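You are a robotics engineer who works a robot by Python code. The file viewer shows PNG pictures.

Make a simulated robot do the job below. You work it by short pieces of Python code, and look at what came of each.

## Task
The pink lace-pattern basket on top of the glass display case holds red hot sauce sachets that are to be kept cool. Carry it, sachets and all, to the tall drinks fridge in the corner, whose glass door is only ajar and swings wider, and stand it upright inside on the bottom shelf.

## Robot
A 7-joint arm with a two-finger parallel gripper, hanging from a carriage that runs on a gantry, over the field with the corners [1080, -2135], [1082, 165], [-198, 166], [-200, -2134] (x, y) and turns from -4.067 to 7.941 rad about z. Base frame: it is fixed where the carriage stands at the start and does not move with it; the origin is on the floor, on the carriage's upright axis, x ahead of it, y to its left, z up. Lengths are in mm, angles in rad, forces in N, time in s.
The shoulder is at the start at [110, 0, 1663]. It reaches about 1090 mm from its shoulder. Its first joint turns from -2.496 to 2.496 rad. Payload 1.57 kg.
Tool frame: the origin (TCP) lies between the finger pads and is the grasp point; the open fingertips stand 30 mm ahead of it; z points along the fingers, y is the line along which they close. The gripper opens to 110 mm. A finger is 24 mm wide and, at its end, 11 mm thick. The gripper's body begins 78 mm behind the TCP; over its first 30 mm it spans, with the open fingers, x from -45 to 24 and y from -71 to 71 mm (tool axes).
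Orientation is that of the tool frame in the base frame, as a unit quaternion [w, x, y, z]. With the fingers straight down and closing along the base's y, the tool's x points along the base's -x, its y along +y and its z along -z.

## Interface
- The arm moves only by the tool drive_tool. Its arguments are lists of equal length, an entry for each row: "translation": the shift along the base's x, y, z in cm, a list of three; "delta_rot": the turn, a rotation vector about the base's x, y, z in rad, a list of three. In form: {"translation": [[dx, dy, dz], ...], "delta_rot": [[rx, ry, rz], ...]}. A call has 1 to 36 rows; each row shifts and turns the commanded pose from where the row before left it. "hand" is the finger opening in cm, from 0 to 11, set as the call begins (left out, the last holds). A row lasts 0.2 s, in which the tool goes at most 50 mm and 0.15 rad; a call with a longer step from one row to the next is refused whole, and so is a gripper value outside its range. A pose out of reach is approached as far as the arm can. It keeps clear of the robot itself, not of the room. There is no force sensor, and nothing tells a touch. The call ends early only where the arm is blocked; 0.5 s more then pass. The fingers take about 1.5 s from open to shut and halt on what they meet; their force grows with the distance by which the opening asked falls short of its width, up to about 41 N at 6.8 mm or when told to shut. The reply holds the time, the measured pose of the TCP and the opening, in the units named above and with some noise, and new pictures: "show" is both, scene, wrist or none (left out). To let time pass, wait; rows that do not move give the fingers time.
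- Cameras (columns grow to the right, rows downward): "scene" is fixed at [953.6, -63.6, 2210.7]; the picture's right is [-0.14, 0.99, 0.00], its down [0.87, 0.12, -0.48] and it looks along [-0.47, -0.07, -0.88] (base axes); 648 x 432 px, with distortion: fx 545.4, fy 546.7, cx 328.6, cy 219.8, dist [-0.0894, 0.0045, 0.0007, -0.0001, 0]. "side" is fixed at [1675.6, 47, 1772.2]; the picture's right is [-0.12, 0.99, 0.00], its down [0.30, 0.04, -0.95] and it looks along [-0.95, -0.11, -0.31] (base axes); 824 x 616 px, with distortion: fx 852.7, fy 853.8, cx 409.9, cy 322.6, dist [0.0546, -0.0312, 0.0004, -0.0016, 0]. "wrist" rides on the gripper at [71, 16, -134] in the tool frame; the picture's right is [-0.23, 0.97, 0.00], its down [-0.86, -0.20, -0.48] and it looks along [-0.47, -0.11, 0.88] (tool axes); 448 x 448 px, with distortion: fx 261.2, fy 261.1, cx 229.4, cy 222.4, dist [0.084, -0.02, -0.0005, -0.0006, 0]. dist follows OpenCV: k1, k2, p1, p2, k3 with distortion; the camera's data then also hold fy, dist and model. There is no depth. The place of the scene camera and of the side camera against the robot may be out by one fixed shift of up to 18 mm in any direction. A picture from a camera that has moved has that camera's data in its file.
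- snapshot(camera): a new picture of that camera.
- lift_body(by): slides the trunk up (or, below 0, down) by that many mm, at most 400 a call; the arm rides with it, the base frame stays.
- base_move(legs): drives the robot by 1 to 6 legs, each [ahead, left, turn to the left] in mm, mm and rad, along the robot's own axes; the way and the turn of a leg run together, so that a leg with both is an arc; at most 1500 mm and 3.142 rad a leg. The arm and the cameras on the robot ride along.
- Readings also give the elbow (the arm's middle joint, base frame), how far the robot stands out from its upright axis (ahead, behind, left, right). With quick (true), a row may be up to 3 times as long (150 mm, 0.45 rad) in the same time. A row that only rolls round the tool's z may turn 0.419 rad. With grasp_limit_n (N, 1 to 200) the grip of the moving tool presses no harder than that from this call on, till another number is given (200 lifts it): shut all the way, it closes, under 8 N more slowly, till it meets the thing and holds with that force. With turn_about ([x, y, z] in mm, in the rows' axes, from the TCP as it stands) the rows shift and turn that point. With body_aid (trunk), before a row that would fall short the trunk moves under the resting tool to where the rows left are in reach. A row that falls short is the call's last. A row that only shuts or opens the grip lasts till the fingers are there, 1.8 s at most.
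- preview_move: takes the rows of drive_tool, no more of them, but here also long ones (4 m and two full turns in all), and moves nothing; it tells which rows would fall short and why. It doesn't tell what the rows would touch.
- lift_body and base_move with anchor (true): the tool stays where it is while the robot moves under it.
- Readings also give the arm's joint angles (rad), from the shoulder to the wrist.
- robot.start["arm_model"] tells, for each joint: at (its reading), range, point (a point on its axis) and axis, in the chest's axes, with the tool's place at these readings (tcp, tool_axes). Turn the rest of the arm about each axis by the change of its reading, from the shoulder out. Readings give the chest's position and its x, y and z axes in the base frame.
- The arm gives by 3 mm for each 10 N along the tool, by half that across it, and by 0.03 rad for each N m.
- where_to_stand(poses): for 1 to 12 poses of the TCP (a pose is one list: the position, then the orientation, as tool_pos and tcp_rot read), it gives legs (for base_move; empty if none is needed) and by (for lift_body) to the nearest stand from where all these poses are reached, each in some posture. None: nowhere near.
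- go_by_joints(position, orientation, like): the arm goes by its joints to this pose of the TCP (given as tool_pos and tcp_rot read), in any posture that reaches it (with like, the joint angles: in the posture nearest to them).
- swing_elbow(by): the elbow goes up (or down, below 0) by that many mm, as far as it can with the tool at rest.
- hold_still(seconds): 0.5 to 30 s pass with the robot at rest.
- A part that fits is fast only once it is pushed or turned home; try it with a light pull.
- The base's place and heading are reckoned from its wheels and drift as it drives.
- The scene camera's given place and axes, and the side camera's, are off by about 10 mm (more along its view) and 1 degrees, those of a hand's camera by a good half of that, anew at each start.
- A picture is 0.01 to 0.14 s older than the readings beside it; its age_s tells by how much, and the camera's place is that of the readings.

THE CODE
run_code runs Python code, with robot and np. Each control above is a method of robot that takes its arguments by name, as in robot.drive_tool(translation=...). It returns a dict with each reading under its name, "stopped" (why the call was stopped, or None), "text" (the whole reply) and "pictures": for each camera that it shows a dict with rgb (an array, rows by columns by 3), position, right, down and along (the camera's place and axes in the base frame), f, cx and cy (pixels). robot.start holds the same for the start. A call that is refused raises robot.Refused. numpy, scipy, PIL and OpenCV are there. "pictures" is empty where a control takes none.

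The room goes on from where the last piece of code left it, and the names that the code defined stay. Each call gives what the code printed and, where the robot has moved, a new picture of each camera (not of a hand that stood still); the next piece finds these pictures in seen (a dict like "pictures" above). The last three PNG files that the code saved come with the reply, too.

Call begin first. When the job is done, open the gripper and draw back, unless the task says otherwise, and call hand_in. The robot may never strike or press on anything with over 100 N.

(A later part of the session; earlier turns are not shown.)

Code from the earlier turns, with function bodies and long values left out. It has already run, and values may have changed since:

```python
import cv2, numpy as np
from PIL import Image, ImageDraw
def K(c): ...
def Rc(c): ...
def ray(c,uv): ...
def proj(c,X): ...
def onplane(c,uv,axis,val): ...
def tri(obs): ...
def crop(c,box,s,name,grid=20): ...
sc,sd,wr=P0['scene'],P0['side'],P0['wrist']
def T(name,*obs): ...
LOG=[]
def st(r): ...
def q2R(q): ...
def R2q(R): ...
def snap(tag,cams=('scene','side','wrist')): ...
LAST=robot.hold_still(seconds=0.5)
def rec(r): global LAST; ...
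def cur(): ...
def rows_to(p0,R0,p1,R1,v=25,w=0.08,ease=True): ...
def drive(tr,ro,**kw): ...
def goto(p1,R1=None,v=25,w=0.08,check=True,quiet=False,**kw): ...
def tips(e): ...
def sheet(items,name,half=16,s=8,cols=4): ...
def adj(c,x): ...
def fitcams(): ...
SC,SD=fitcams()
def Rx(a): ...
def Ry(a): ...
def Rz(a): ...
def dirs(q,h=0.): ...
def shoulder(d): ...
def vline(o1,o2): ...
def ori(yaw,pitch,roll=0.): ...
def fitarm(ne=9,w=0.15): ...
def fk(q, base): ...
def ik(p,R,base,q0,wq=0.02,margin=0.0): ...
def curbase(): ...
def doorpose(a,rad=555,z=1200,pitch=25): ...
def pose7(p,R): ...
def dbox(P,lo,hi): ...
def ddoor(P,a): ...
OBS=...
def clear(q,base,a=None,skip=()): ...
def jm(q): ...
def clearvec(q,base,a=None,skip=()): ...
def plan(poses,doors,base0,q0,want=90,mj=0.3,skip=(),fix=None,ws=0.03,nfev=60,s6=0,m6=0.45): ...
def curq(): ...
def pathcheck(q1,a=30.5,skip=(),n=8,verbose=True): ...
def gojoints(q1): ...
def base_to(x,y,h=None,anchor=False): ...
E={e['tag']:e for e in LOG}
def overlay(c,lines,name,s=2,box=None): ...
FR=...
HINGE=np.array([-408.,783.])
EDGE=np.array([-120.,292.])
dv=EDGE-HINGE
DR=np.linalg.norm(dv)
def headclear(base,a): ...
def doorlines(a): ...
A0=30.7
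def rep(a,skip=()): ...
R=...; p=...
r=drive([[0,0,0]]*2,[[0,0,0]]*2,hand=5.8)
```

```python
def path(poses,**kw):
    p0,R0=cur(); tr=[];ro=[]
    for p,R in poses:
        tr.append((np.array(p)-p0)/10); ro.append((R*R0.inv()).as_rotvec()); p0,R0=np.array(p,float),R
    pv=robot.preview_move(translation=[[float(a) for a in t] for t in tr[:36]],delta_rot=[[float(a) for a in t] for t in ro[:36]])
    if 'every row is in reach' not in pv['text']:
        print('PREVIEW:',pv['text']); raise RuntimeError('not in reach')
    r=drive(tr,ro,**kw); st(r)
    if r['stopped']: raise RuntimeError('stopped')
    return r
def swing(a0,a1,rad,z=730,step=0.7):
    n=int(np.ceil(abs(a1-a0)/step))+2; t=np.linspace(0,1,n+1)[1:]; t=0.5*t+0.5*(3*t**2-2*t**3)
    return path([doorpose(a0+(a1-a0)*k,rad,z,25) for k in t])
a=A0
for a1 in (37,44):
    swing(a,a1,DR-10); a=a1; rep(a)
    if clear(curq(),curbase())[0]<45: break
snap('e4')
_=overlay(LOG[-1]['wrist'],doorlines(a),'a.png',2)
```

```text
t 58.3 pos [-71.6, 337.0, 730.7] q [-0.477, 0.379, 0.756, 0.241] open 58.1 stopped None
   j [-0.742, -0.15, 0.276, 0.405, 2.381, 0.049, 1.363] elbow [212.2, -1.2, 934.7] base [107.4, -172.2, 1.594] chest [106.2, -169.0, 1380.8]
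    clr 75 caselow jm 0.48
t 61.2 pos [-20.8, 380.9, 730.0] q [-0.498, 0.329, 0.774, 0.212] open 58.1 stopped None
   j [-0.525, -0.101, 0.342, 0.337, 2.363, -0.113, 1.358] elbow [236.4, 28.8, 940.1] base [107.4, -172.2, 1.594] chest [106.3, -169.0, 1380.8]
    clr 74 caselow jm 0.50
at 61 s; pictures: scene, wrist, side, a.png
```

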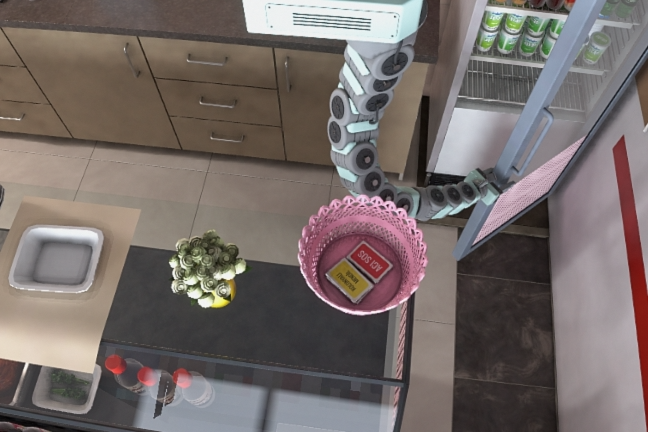

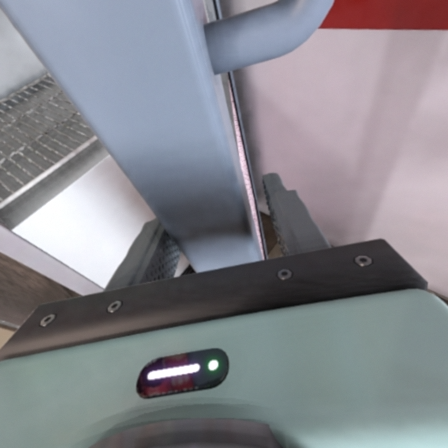

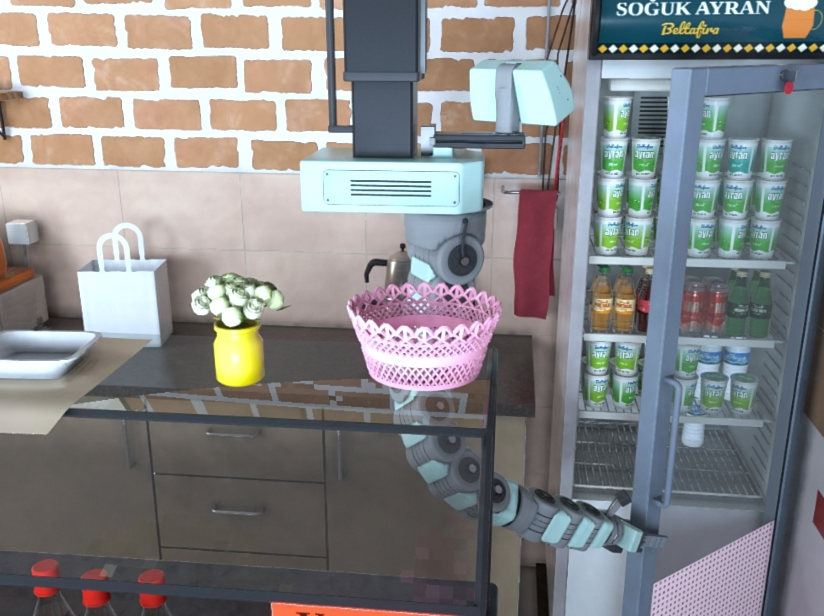

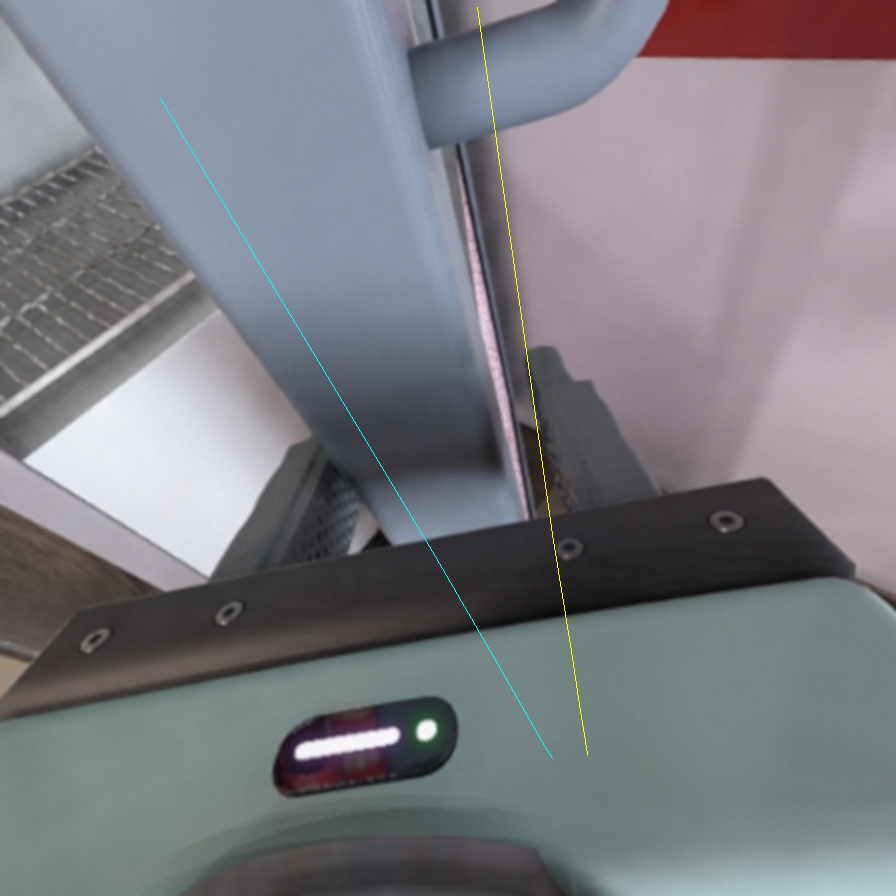

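```python
print('cabinet foot',onplane(E['c4']['wrist'],(160,174),2,0),'worktop edge',onplane(SC,(250,260),2,900))
for a1,rad in ((51,DR-6),(58,DR-4),(64,DR-2)):
    swing(a,a1,rad); a=a1; rep(a)
    if clear(curq(),curbase())[0]<45: break
snap('e5')
_=overlay(LOG[-1]['wrist'],doorlines(a),'a.png',2)
```

```text
cabinet foot [449.3  22.    0. ] worktop edge [ 427.9 -326.2  900. ]
t 64.1 pos [30.3, 427.9, 729.0] q [-0.506, 0.283, 0.795, 0.178] open 58.1 stopped None
   j [-0.457, -0.021, 0.386, 0.23, 2.342, -0.271, 1.283] elbow [242.4, 83.6, 952.7] base [107.4, -172.2, 1.594] chest [106.2, -168.9, 1380.8]
    clr 71 caselow jm 0.48
t 67.0 pos [72.1, 482.0, 730.3] q [-0.517, 0.23, 0.81, 0.15] open 58.1 stopped None
   j [-0.394, 0.183, 0.389, -0.005, 2.016, -0.468, 0.909] elbow [210.9, 206.2, 988.8] base [107.4, -172.2, 1.594] chest [106.2, -168.9, 1381.2]
    clr 149 caselow jm 0.48
PREVIEW: would fall short: row 7, 8, 9, 10, 11 (row 7: the arm can't take that pose from this posture; short by 7.0 mm and 0.017 rad; the last pose is in reach with the trunk moved by -50.0 mm; with body_aid the robot looks for a place from which the rows are in reach)
Traceback (most recent call last):
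  File "code26", line 4, in <module>
    swing(a,a1,rad); a=a1; rep(a)
    ~~~~~^^^^^^^^^^
  File "code25", line 14, in swing
    return path([doorpose(a0+(a1-a0)*k,rad,z,25) for k in t])
  File "code25", line 8, in path
    print('PREVIEW:',pv['text']); raise RuntimeError('not in reach')
                                  ^^^^^^^^^^^^^^^^^^^^^^^^^^^^^^^^^^
RuntimeError: not in reach
at 67 s; pictures: scene, wrist, side
```

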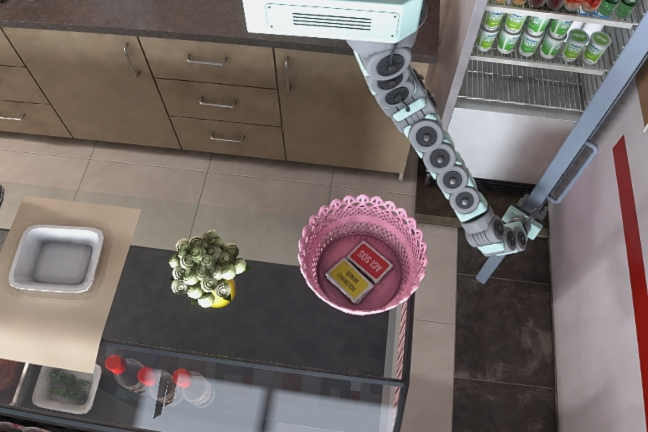

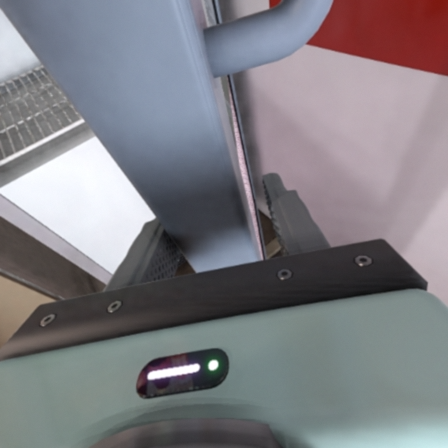

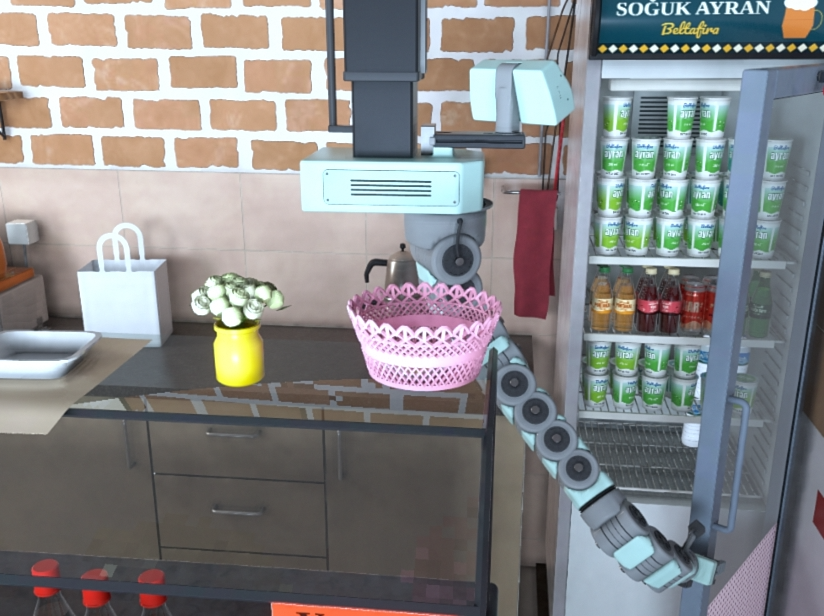

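```python
a=58
QDOOR=curq().copy(); BDOOR=curbase().copy()
drive([[0,0,0]]*2,[[0,0,0]]*2,hand=10)
p,R=doorpose(57,DR+75,745,25)
goto(p,R,v=10); rep(a)
rec(robot.hold_still(seconds=2)); snap('e6')
_=overlay(LOG[-1]['wrist'],doorlines(57),'a.png',2)
```

```text
t 71.3 pos [133.2, 433.3, 745.8] q [-0.515, 0.238, 0.809, 0.153] open 100.2 stopped None
   j [-0.696, 0.133, 0.517, -0.087, 2.288, -0.546, 0.836] elbow [232.6, 179.1, 1008.9] base [107.4, -172.2, 1.594] chest [106.3, -168.9, 1381.2]
    clr 111 caselow jm 0.22
at 73 s; pictures: scene, wrist, side, a.png
```

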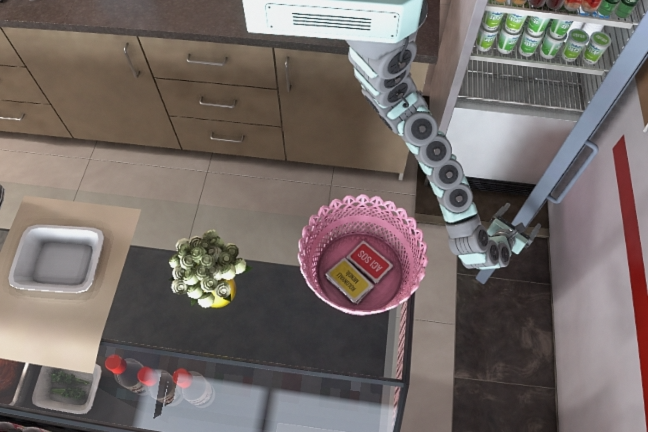

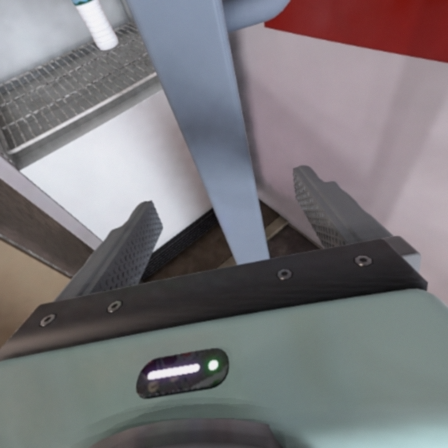

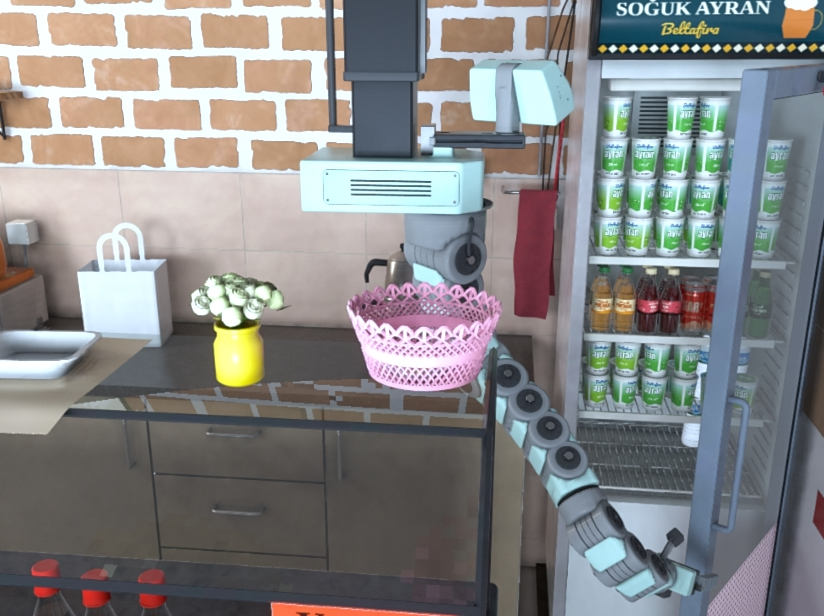

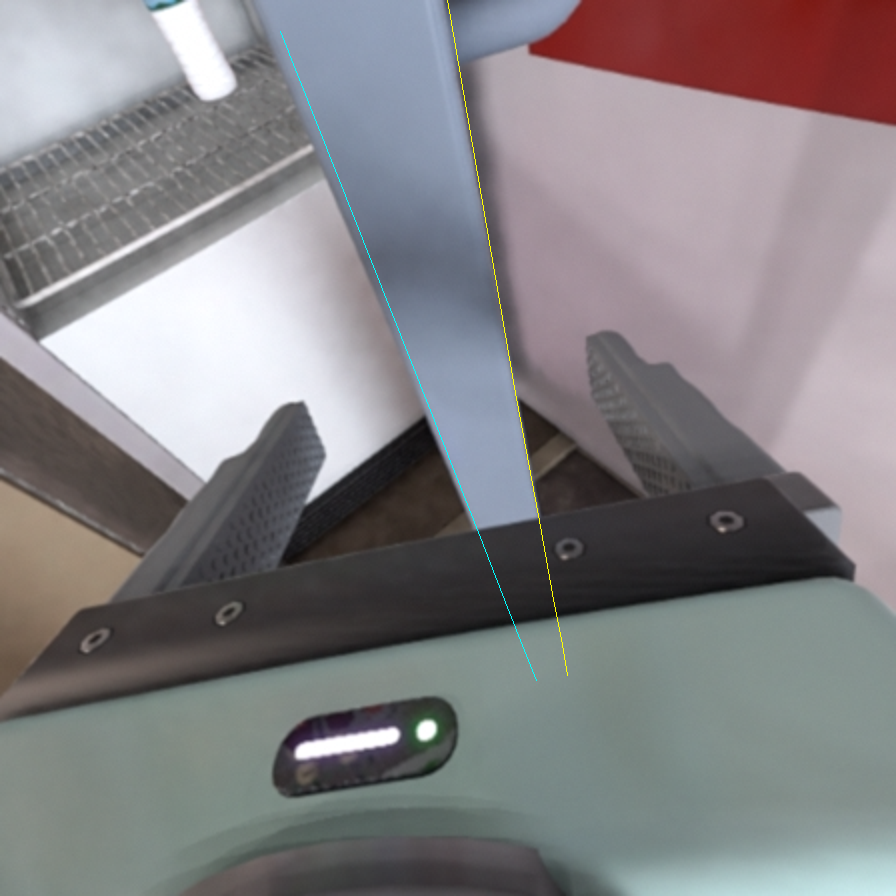

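```python
DA=57
goto([65,325,760],ori(147,22),v=15); rep(a)
goto([-60,280,740],ori(145,5),v=15); rep(a); snap('f1')
goto([-200,380,720],ori(148,0),v=15); rep(a); print(clear(curq(),curbase(),DA)); snap('f2')
overlay(LOG[-2]['wrist'],FR[:3],'a.png',3,(0,0,448,300));_=overlay(LOG[-1]['wrist'],FR[:3],'b.png',3,(0,0,448,300))
```

```text
t 80.3 pos [63.7, 324.7, 759.1] q [-0.535, 0.235, 0.796, 0.158] open 100.2 stopped None
   j [2.1, 0.284, -0.546, -0.295, 0.73, -0.232, 0.494] elbow [349.0, 69.3, 1030.6] base [107.4, -172.2, 1.594] chest [104.5, -169.5, 1374.6]
    clr 1 caselow jm 0.01
PREVIEW: would fall short: row 4 (row 4: joint 1, 4 at its end (1 is at the shoulder); short by 8.0 mm and 0.017 rad; another posture of the arm reaches the last pose; with body_aid the robot looks for a place from which the rows are in reach)
Traceback (most recent call last):
  File "code28", line 4, in <module>
    goto([-60,280,740],ori(145,5),v=15); rep(a); snap('f1')
    ~~~~^^^^^^^^^^^^^^^^^^^^^^^^^^^^^^^
  File "code7", line 29, in goto
    print('PREVIEW:',pv['text']); raise RuntimeError('not in reach')
                                  ^^^^^^^^^^^^^^^^^^^^^^^^^^^^^^^^^^
RuntimeError: not in reach
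at 80 s; pictures: scene, wrist, side
```

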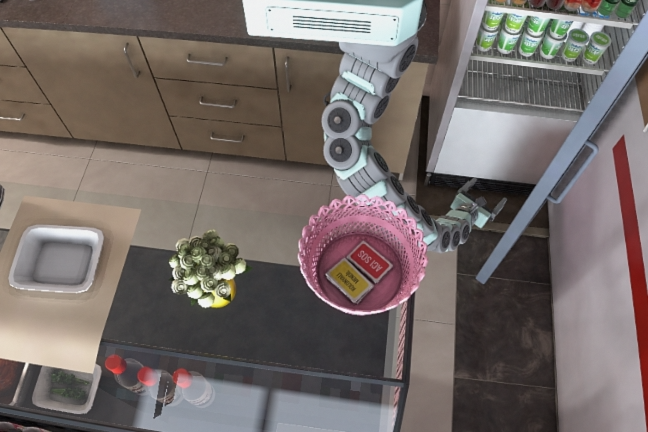

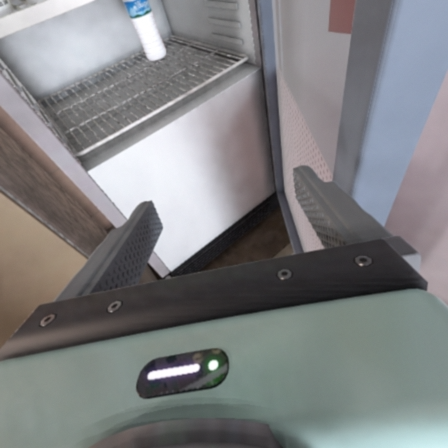

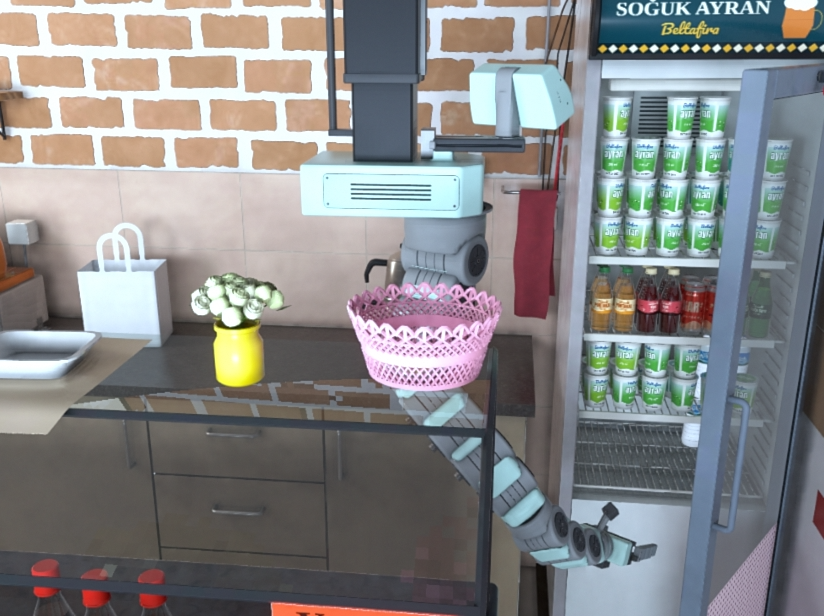

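```python
snap('f0')
OBS['caselow']=([410,-2000,0],[1100,75,930])
print(clear(curq(),curbase(),DA))
d=np.abs(LOG[-1]['scene']['rgb'].astype(int)-sc['rgb'].astype(int)).sum(2); print('diff basket',d[215:310,300:425].mean(),'vase',d[235:305,170:245].mean(),'ref',d[330:400,460:540].mean())
base_to(-40,-150); rec(robot.hold_still(seconds=0.5)); snap('f1')
print(clear(curq(),curbase(),DA),headclear(curbase(),DA))
base_to(-150,-80); rec(robot.hold_still(seconds=0.5)); snap('f2')
print(clear(curq(),curbase(),DA),headclear(curbase(),DA))
overlay(LOG[-2]['wrist'],FR[:3],'a.png',3,(0,0,448,300));_=overlay(LOG[-1]['wrist'],FR[:3],'b.png',3,(0,0,448,300))
```

```text
(47.4415357377935, 'caselow')
diff basket 16.68117894736842 vase 6.744190476190476 ref 3.826964285714286
t 81.9 pos [-79.1, 345.5, 761.1] q [-0.535, 0.236, 0.796, 0.158] open 100.2 stopped None
   j [2.1, 0.284, -0.546, -0.295, 0.731, -0.232, 0.494] elbow [205.6, 95.3, 1031.2] base [-38.1, -146.8, 1.594] chest [-38.2, -148.2, 1374.3]
(139.05433468458415, 'door') (244, 'fridgeTop')
t 83.8 pos [-191.7, 411.3, 760.3] q [-0.534, 0.235, 0.796, 0.157] open 100.2 stopped None
   j [2.1, 0.284, -0.546, -0.295, 0.731, -0.232, 0.494] elbow [92.9, 154.7, 1033.6] base [-149.2, -79.7, 1.591] chest [-150.4, -81.9, 1375.7]
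(117.64376153677941, 'door') (132, 'fridgeTop')
at 84 s; pictures: scene, wrist, side, a.png, b.png
```

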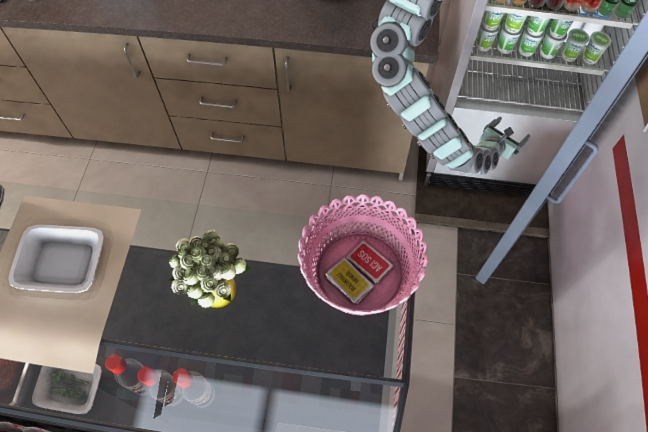

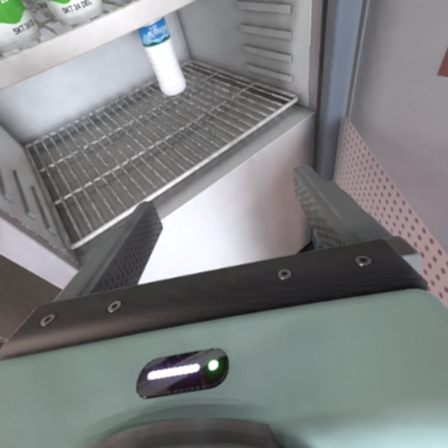

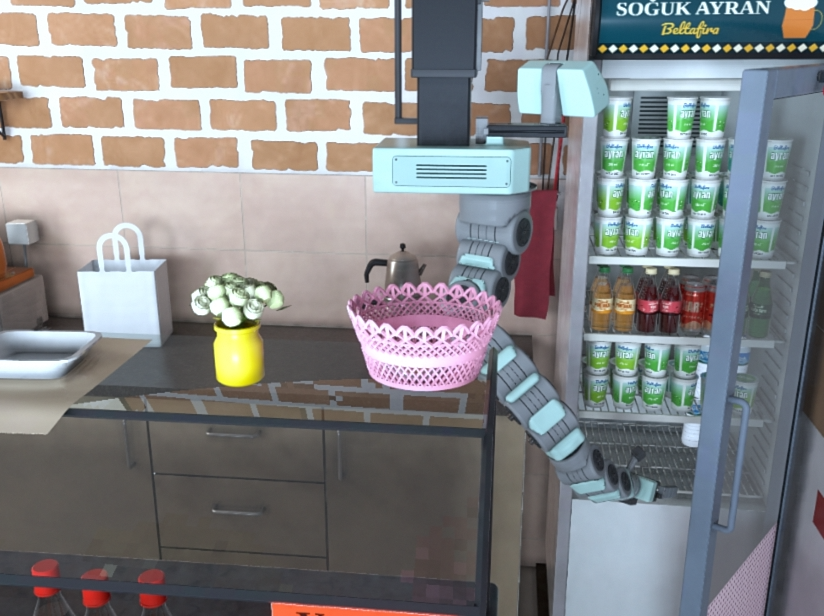

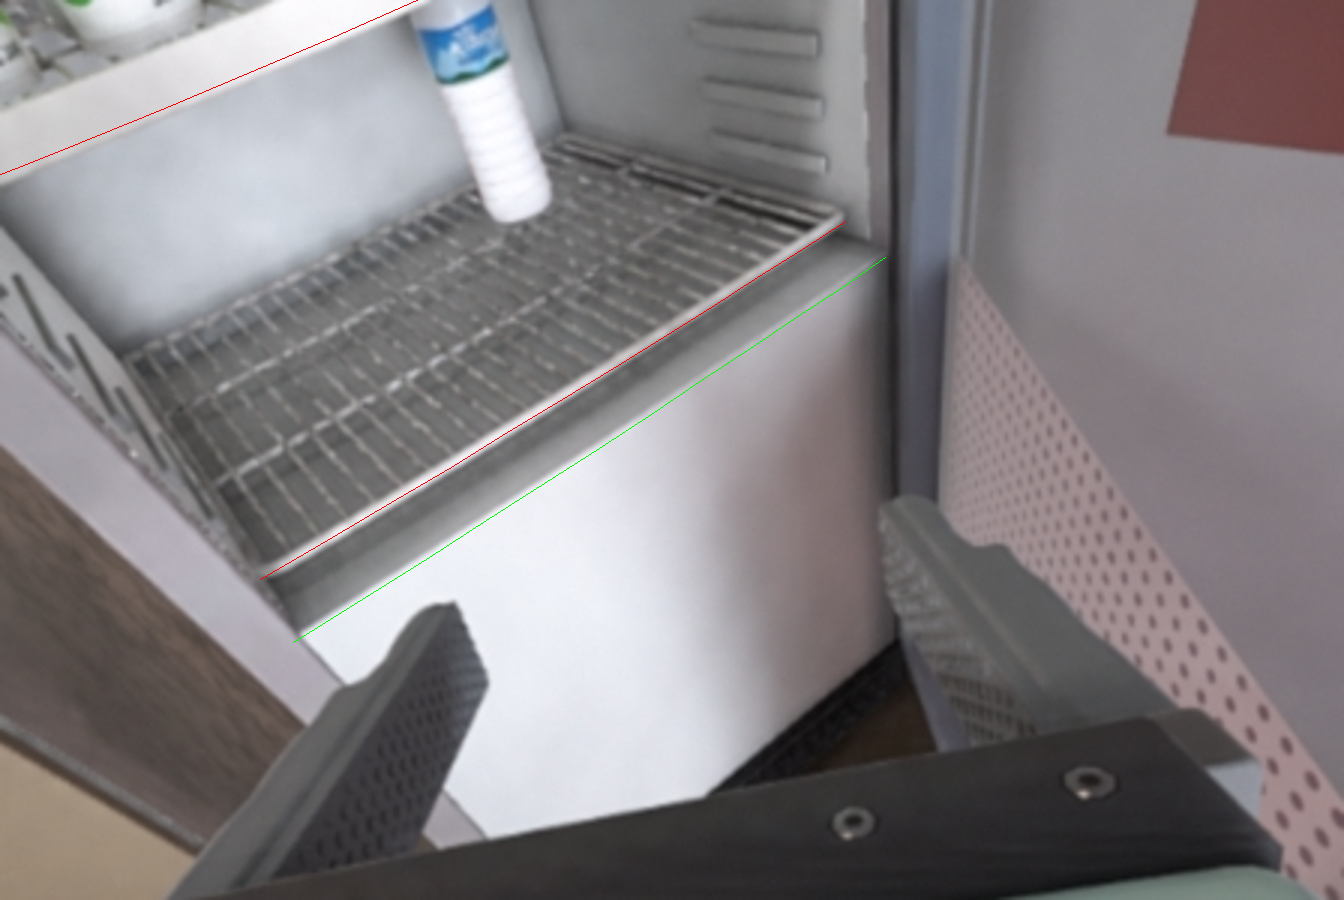

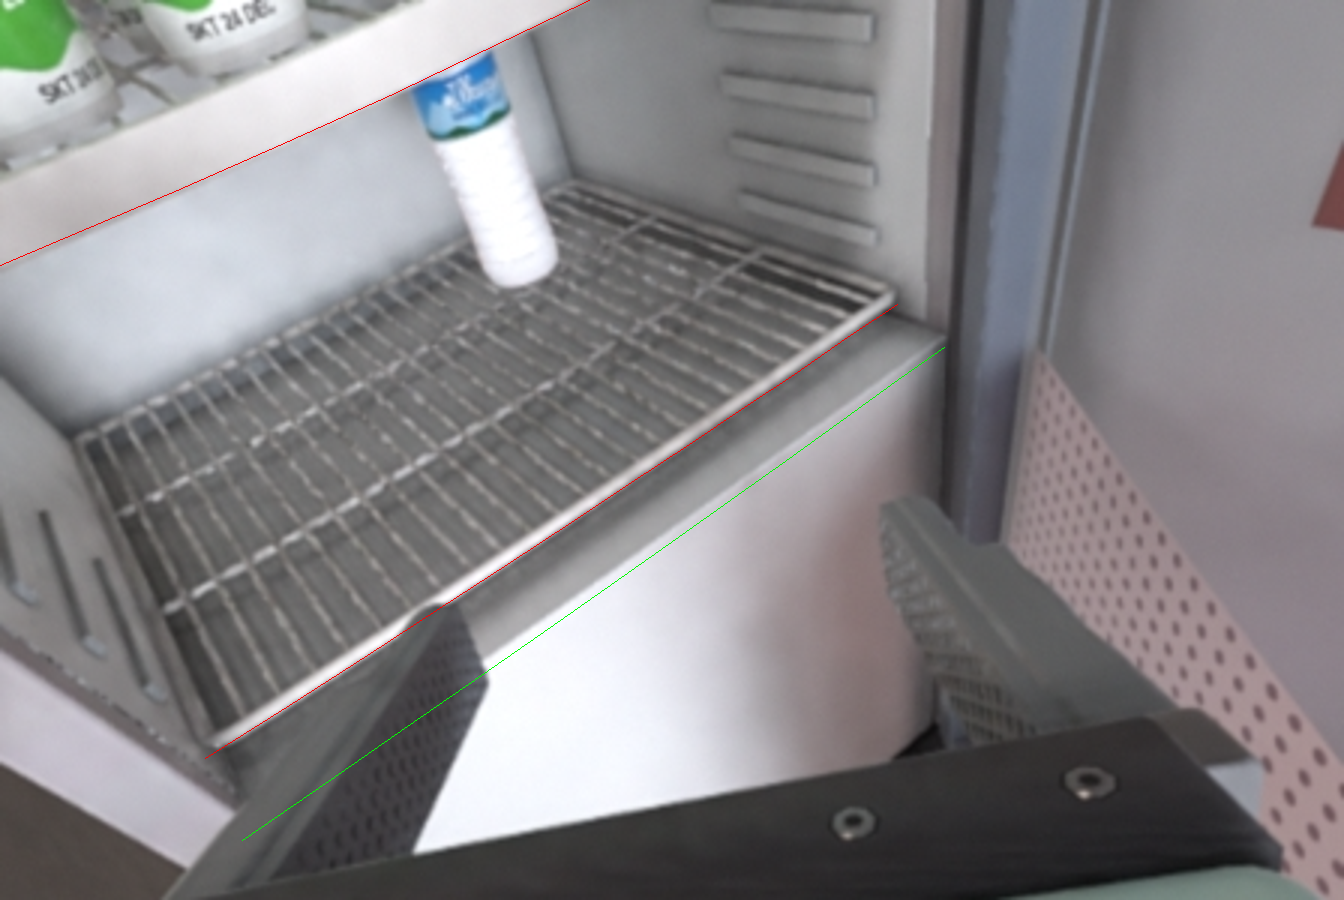

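```python
E={e['tag']:e for e in LOG}
F1,F2=E['f1']['wrist'],E['f2']['wrist']
g=lambda x,y:((x+.5)/3-.5,(y+.5)/3-.5)
T('FL',(F1,g(265,573)),(F2,g(215,745)),(SC,(457,96)),(SD,(573,485)))
T('FR',(F1,g(842,215)),(F2,g(893,297)),(SC,(584,111)),(SD,(762,497)))
T('BL',(F1,g(128,358)),(F2,g(78,440)))
T('BR',(F1,g(565,137)),(F2,g(572,182)),(SD,(727,429)))
print('bottle',onplane(F2,g(520,262),2,595),onplane(F1,g(520,203),2,595),onplane(SD,(692.5,441),2,595))
# line along y: intersect rays in the x-z plane
def yline(obs):
    A=[];b=[]
    for c,uv in obs:
        o,d=ray(c,uv); n=np.array([d[2],-d[0]]); n/=np.linalg.norm(n); A.append(n); b.append(n@o[[0,2]])
    x=np.linalg.lstsq(np.array(A),np.array(b),rcond=None)[0]; return x,np.array(A)@x-b
print('strip bottom',yline([(F1,g(0,184)),(F1,g(400,13)),(F2,g(0,267)),(F2,g(400,93)),(SC,(601.5,74.5)),(SC,(480,61)),(SD,(762,426)),(SD,(580,417))]))
print('strip top',yline([(F1,g(0,113)),(F1,g(250,7)),(F2,g(0,180)),(F2,g(400,7)),(SC,(603,70)),(SD,(762.5,421)),(SD,(580,411))]))
print('shelf rail',yline([(F1,g(265,573)),(F2,g(215,745)),(SC,(457,96)),(SD,(573,485)),(F1,g(842,215)),(F2,g(893,297)),(SC,(584,111)),(SD,(762,497))]))
d=np.abs(LOG[-1]['scene']['rgb'].astype(int)-sc['rgb'].astype(int)).sum(2); print('diff basket',d[215:310,300:425].mean(),'vase',d[235:305,170:245].mean(),'ref',d[330:400,460:540].mean())
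LK,err=fitarm(); print(LK,err)
```

```text
FL [-472.3  264.1  587.7] [1.2, 2.2, 2.8, 2.2]
FR [-466.1  756.1  592. ] [3.2, 3.2, 3.6, 4.1]
BL [-896.4  266.6  586. ] [0.9, 0.9]
BR [-906.3  768.3  583.5] [1.4, 2.8, 3.1]
bottle [-787.9  640.   595. ] [-777.8  636.7  595. ] [-775.5  638.2  595. ]
strip bottom (array([-454.1,  800.2]), array([ 1.7,  0.7, -0.7, -0.2, -0.3,  1.6, -0.6, -2. ]))
strip top (array([-456.9,  818. ]), array([ 1.5, -0.6, -0.8, -2.2, -1.5,  3.9, -0.5]))
shelf rail (array([-462.6,  594.8]), array([ 0.1, -1.4,  0.1,  0.8, -2.5, -3.1,  2.2,  4. ]))
diff basket 13.45701052631579 vase 6.468952380952381 ref 3.431607142857143
[ 84.6  65.2  62.2  69.7  63.2  65.  124.7  65.1 233.8] 4.4271004535499685
at 84 s; pictures: none, as the robot has not moved
```

```python
BC=np.array([607.5,-43.])
def circ(c,r,z): t=np.linspace(0,2*np.pi,37); return np.c_[c[0]+r*np.cos(t),c[1]+r*np.sin(t),np.full(37,z)]
BL=[(circ(BC,101,1436),'cyan'),(circ(BC,85,1385),'lime'),(circ(BC,74,1340),'yellow')]
e=LOG[-1]
def withpic(C,c): d=dict(C); d['rgb']=c['rgb']; return d
overlay(withpic(SC,e['scene']),BL,'a.png',6,(280,180,440,330)); overlay(withpic(SD,e['side']),BL,'b.png',5,(330,270,520,410))
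b0=[0,0,0,1650]
for q2 in (0.4,0.5,0.55,0.6,0.63):
    for q6 in (-0.58,-0.62,-0.65):
        q4=(0.28-3*q2-3*q6)/4; pts,_=fk(np.array([0,q2,0,q4,0,q6,0]),b0); print(q2,q6,round(q4,3),pts[-1])
```

```text
0.4 -0.58 0.205 [ 847.     0.  1260.2]
0.4 -0.62 0.235 [ 840.2    0.  1291.8]
0.4 -0.65 0.258 [ 833.2    0.  1314.9]
0.5 -0.58 0.13 [ 872.    0. 1359.]
0.5 -0.62 0.16 [ 863.8    0.  1390.5]
0.5 -0.65 0.183 [ 855.8    0.  1413.4]
0.55 -0.58 0.092 [ 875.2    0.  1409.9]
0.55 -0.62 0.122 [ 866.3    0.  1441.1]
0.55 -0.65 0.145 [ 857.8    0.  1463.8]
0.6 -0.58 0.055 [ 872.2    0.  1460.5]
0.6 -0.62 0.085 [ 862.5    0.  1491.5]
0.6 -0.65 0.108 [ 853.5    0.  1514. ]
0.63 -0.58 0.032 [ 867.3    0.  1490.5]
0.63 -0.62 0.062 [ 857.3    0.  1521.3]
0.63 -0.65 0.085 [ 848.     0.  1543.7]
at 84 s; pictures: a.png, b.png
```

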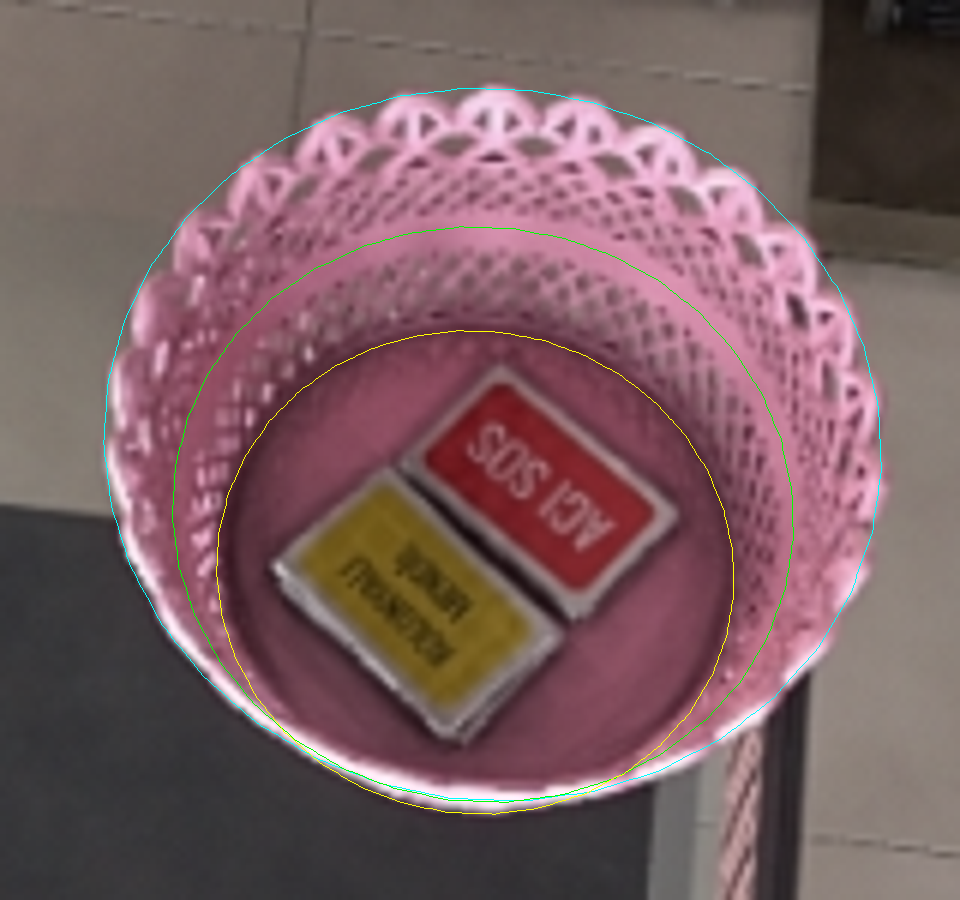

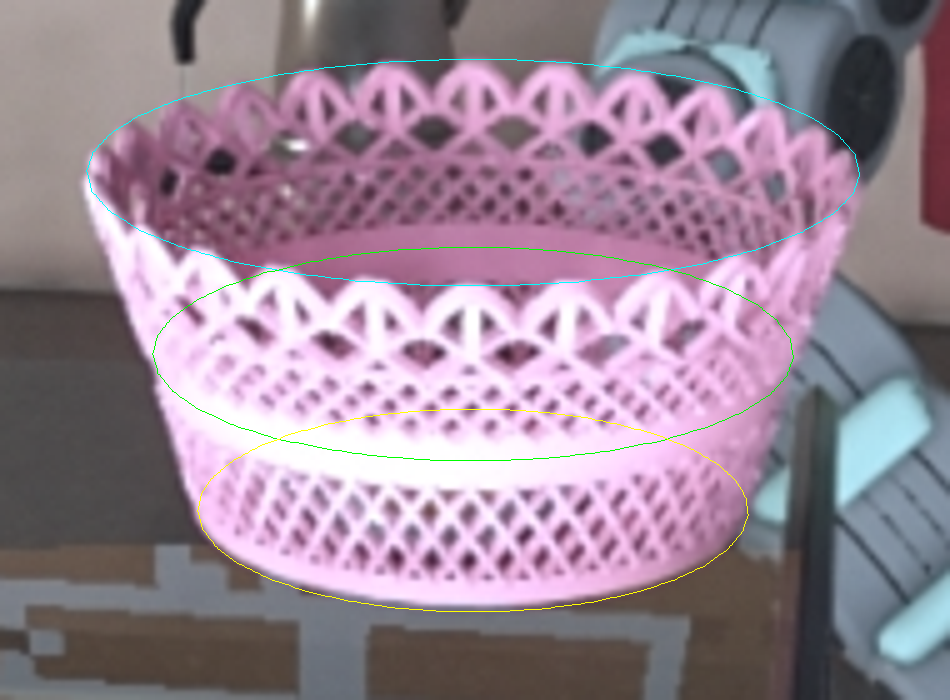

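```python
base_to(-130,-300); base_to(-40,-950)
st(rec(robot.lift_body(by=1650-LAST['chest position'][2])))
qm=[0.9,0.15,-0.2,0.15,0.3,-0.3,-0.5]
print(pathcheck(qm,DA))
```

```text
t 86.2 pos [-173.6, 190.9, 759.9] q [-0.536, 0.233, 0.796, 0.156] open 100.2 stopped None
   j [2.1, 0.284, -0.546, -0.295, 0.731, -0.232, 0.494] elbow [113.4, -63.0, 1030.5] base [-127.1, -301.5, 1.602] chest [-129.6, -301.5, 1374.9]
t 89.9 pos [-87.8, -454.2, 761.7] q [-0.536, 0.228, 0.798, 0.153] open 100.2 stopped None
   j [2.1, 0.284, -0.546, -0.295, 0.731, -0.232, 0.494] elbow [203.7, -705.2, 1027.5] base [-34.3, -946.9, 1.613] chest [-38.3, -946.4, 1374.3]
t 93.6 pos [-88.1, -455.4, 1035.6] q [-0.536, 0.229, 0.798, 0.153] open 100.2 stopped None
   j [2.091, 0.284, -0.541, -0.295, 0.733, -0.232, 0.489] elbow [197.5, -703.2, 1304.5] base [-34.2, -947.3, 1.613] chest [-38.0, -948.1, 1652.2]
   0.0 [ -90.2 -456.5 1036.2] clr 212 case tcp clr 335
   0.12 [ -70.6 -412.5 1014.4] clr 223 case tcp clr 345
   0.25 [ -53.6 -376.4  991. ] clr 236 case tcp clr 354
   0.38 [ -38.  -348.5  966.3] clr 252 case tcp clr 364
   0.5 [ -22.3 -328.5  941.6] clr 259 case tcp clr 375
   0.62 [  -5.5 -315.   919.2] clr 266 caselow tcp clr 390
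   0.75 [  13.2 -306.2  901.8] clr 264 caselow tcp clr 396
   0.88 [  33.6 -299.5  892.3] clr 265 caselow tcp clr 376
   1.0 [  54.1 -292.   893.7] clr 270 caselow tcp clr 355
212.62421211760295
at 94 s; pictures: scene, wrist, side
```

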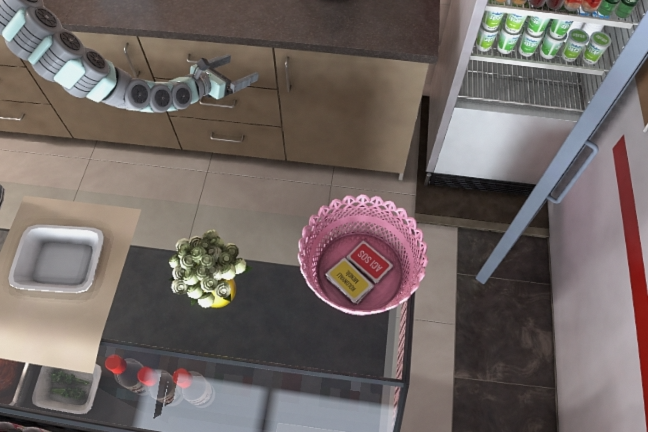

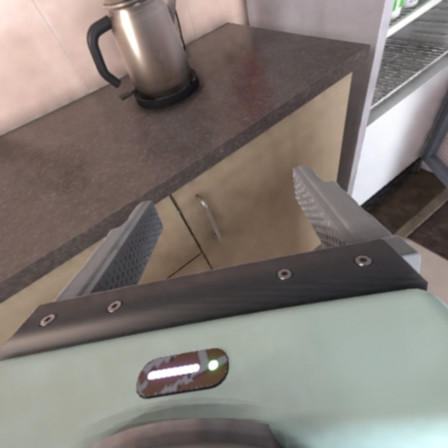

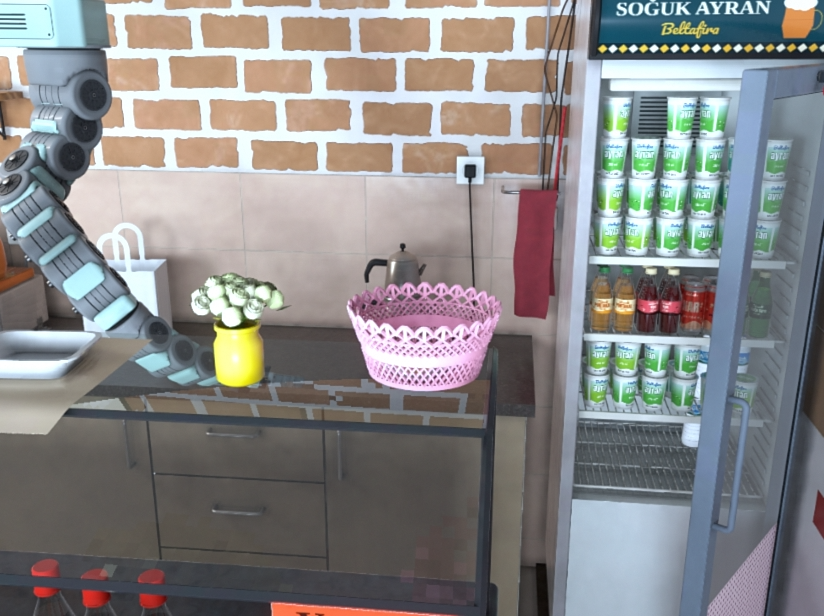

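```python
gojoints(qm)
qn=[0.0,0.3,0,0.2,0,-0.47,-1.57]
w=pathcheck(qn,DA,verbose=False); print(w)
if w>100:
    gojoints(qn)
    qp=[0.0,0.59,0,(0.295-3*0.59+3*0.62)/4,0,-0.62,-np.pi/2]
    w=pathcheck(qp,DA,verbose=False); print(w)
    if w>100: gojoints(qp)
rec(robot.hold_still(seconds=0.5)); st(LAST); print(cur()[1].as_matrix().round(3).tolist())
```

```text
t 97.6 pos [54.4, -293.3, 893.8] q [0.015, -0.533, 0.788, 0.306] open 100.2 stopped None
   j [1.354, 0.108, -0.398, 0.119, -0.152, -0.304, -0.532] elbow [61.9, -596.3, 1227.8] base [-34.2, -947.2, 1.613] chest [-38.7, -946.5, 1630.5]
270.76078751842647
t 102.2 pos [-71.6, -146.3, 1065.6] q [-0.145, 0.989, 0.022, -0.003] open 100.2 stopped None
   j [0.115, 0.302, -0.08, 0.194, -0.099, -0.468, -1.573] elbow [-60.3, -442.7, 1341.1] base [-34.3, -947.2, 1.613] chest [-39.8, -949.2, 1629.0]
288.71352545188125
t 105.6 pos [-75.9, -83.8, 1465.7] q [-0.148, 0.989, 0.021, -0.002] open 100.2 stopped None
   j [0.051, 0.583, -0.035, 0.11, 0.005, -0.63, -1.55] elbow [-59.8, -370.7, 1660.2] base [-34.2, -947.2, 1.613] chest [-37.9, -947.7, 1628.0]
t 106.1 pos [-75.9, -83.7, 1465.7] q [-0.148, 0.989, 0.021, -0.002] open 100.2 stopped None
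   j [0.051, 0.583, -0.035, 0.11, 0.005, -0.63, -1.55] elbow [-59.8, -370.7, 1660.2] base [-34.2, -947.2, 1.613] chest [-37.8, -947.6, 1628.0]
[[0.999, 0.041, -0.01], [0.042, -0.955, 0.293], [0.002, -0.293, -0.956]]
at 106 s; pictures: scene, wrist, side
```

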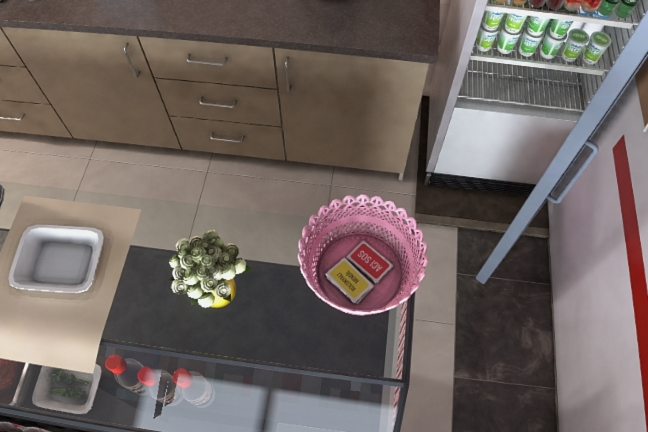

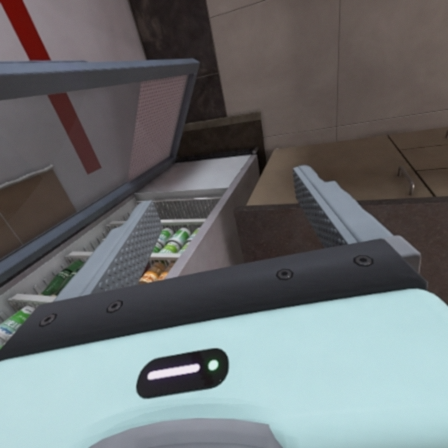

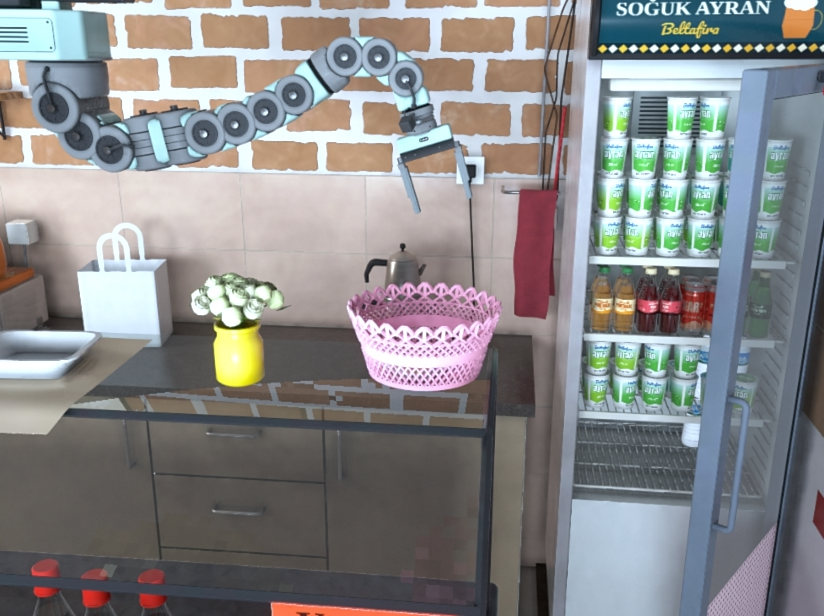

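```python
st(rec(robot.lift_body(by=24)))
r=drive([[0,0,0]],[[0,0,0]],hand=4.6); st(r); e=snap('g0')
p,R=cur()
L=[]
for z in (30,0,-78,-100,-125,-150,-175,-200): L.append((p+R.apply([[20,-80,z],[20,80,z]]),'red' if z in(0,-100,-200) else 'yellow'))
for y in (-60,-40,0,40,60): L.append((p+R.apply([[20,y,30],[20,y,-200]]),'lime'))
_=overlay(withpic(SD,e['side']),L,'a.png',6,(360,40,490,210))
```

```text
t 107.1 pos [-76.8, -84.9, 1491.2] q [-0.148, 0.989, 0.021, -0.002] open 100.2 stopped None
   j [0.009, 0.581, -0.005, 0.112, 0.0, -0.632, -1.567] elbow [-61.0, -368.1, 1681.8] base [-34.2, -947.2, 1.613] chest [-39.6, -946.8, 1653.2]
t 108.2 pos [-76.5, -83.3, 1489.5] q [-0.147, 0.989, 0.022, -0.002] open 46.1 stopped None
   j [0.007, 0.583, -0.007, 0.106, 0.0, -0.628, -1.566] elbow [-61.6, -367.6, 1683.8] base [-34.2, -947.2, 1.613] chest [-39.6, -946.8, 1653.2]
at 108 s; pictures: scene, wrist, side, a.png
```

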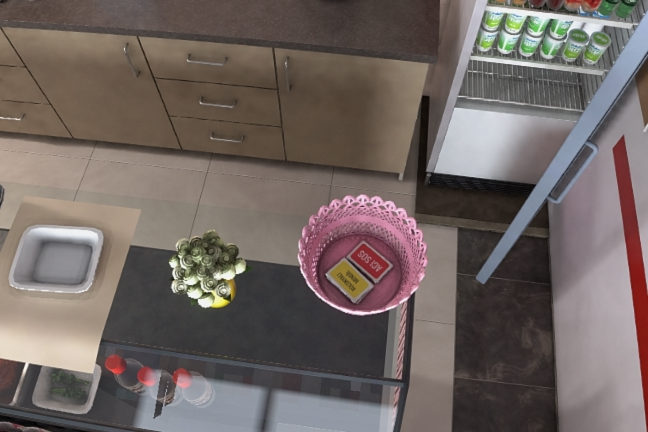

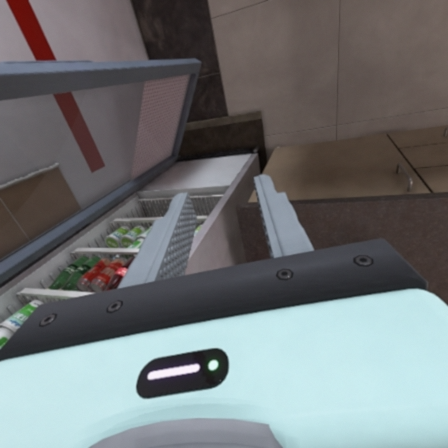

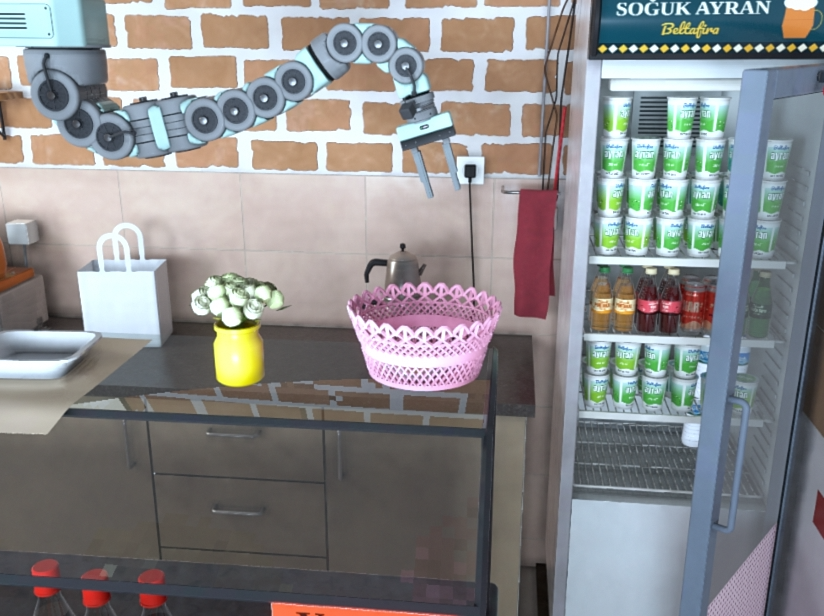

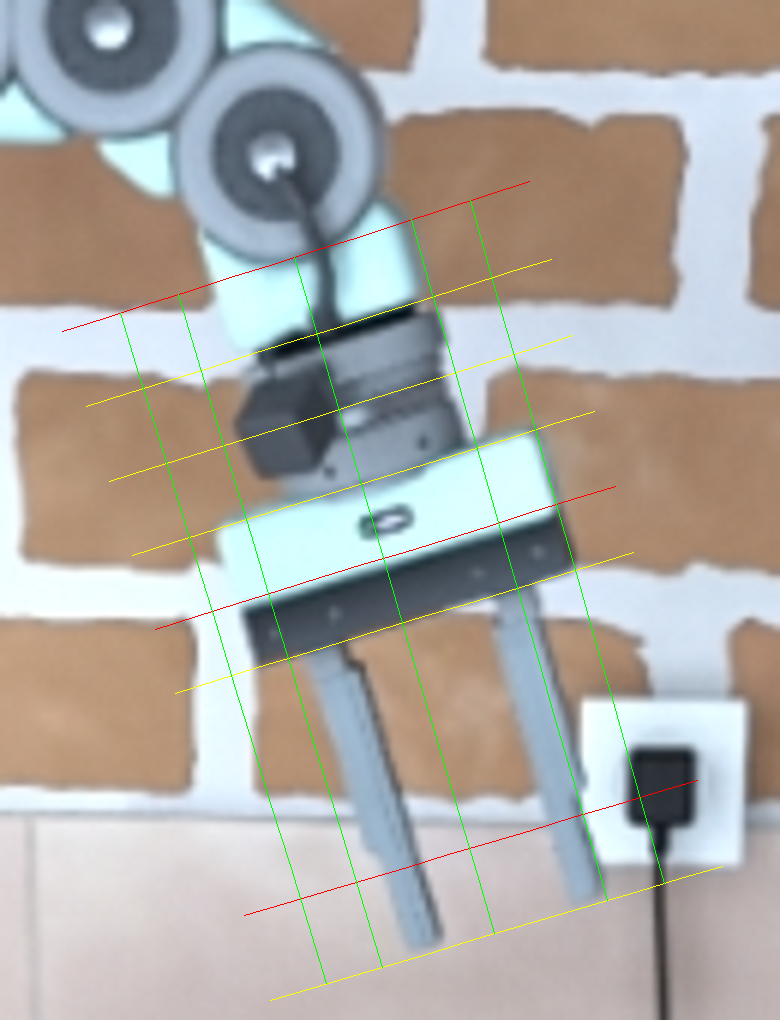

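```python
drive([[0,0,0]],[[0,0,0]],hand=7.0)
base_to(-150,-850,np.radians(45)); rec(robot.hold_still(seconds=0.5)); snap('g1')
def yawof(R): 
    y=R.apply([0,1,0]); return np.degrees(np.arctan2(-y[1],-y[0]))
p,R=cur(); yw=yawof(R); print('yaw',yw)
u=np.array([np.cos(np.radians(yw)),np.sin(np.radians(yw))]); tgt=BC-110*u; b=LAST['robot x, y, heading']
base_to(b[0]+tgt[0]-p[0],b[1]+tgt[1]-p[1]); rec(robot.hold_still(seconds=0.5)); st(LAST); e=snap('g2'); print('target',tgt)
def fingerlines(col='red'):
    p,R=cur(); o=LAST['opening']/2; L=[]
    for s in(-1,1): L.append((p+R.apply([[0,s*o,-78],[0,s*o,30],[0,s*(o+11),30],[0,s*(o+11),-78]]),col))
    return L
overlay(withpic(SC,e['scene']),BL+fingerlines(),'a.png',5,(270,110,440,330)); overlay(withpic(SD,e['side']),BL+fingerlines(),'b.png',4,(290,170,520,410)); _=overlay(e['wrist'],BL+fingerlines(),'c.png',2)
```

```text
t 112.6 pos [463.4, -242.5, 1491.1] q [-0.136, 0.913, -0.381, 0.056] open 70.4 stopped None
   j [0.009, 0.583, -0.007, 0.11, 0.0, -0.63, -1.567] elbow [259.3, -445.7, 1683.1] base [-150.9, -851.0, 0.778] chest [-151.2, -849.0, 1652.4]
yaw 44.55366682934586
t 114.6 pos [525.4, -122.0, 1491.9] q [-0.135, 0.913, -0.381, 0.057] open 70.4 stopped None
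   j [0.009, 0.583, -0.007, 0.11, 0.0, -0.63, -1.566] elbow [325.3, -321.6, 1683.7] base [-85.5, -730.6, 0.781] chest [-88.1, -728.9, 1652.9]
t 115.1 pos [525.4, -121.6, 1491.8] q [-0.135, 0.913, -0.381, 0.057] open 70.4 stopped None
   j [0.009, 0.583, -0.007, 0.11, 0.0, -0.63, -1.566] elbow [325.3, -321.6, 1683.7] base [-85.4, -730.2, 0.781] chest [-88.0, -728.5, 1652.9]
target [ 529.1 -120.2]
at 115 s; pictures: scene, wrist, side, a.png, b.png, c.png
```

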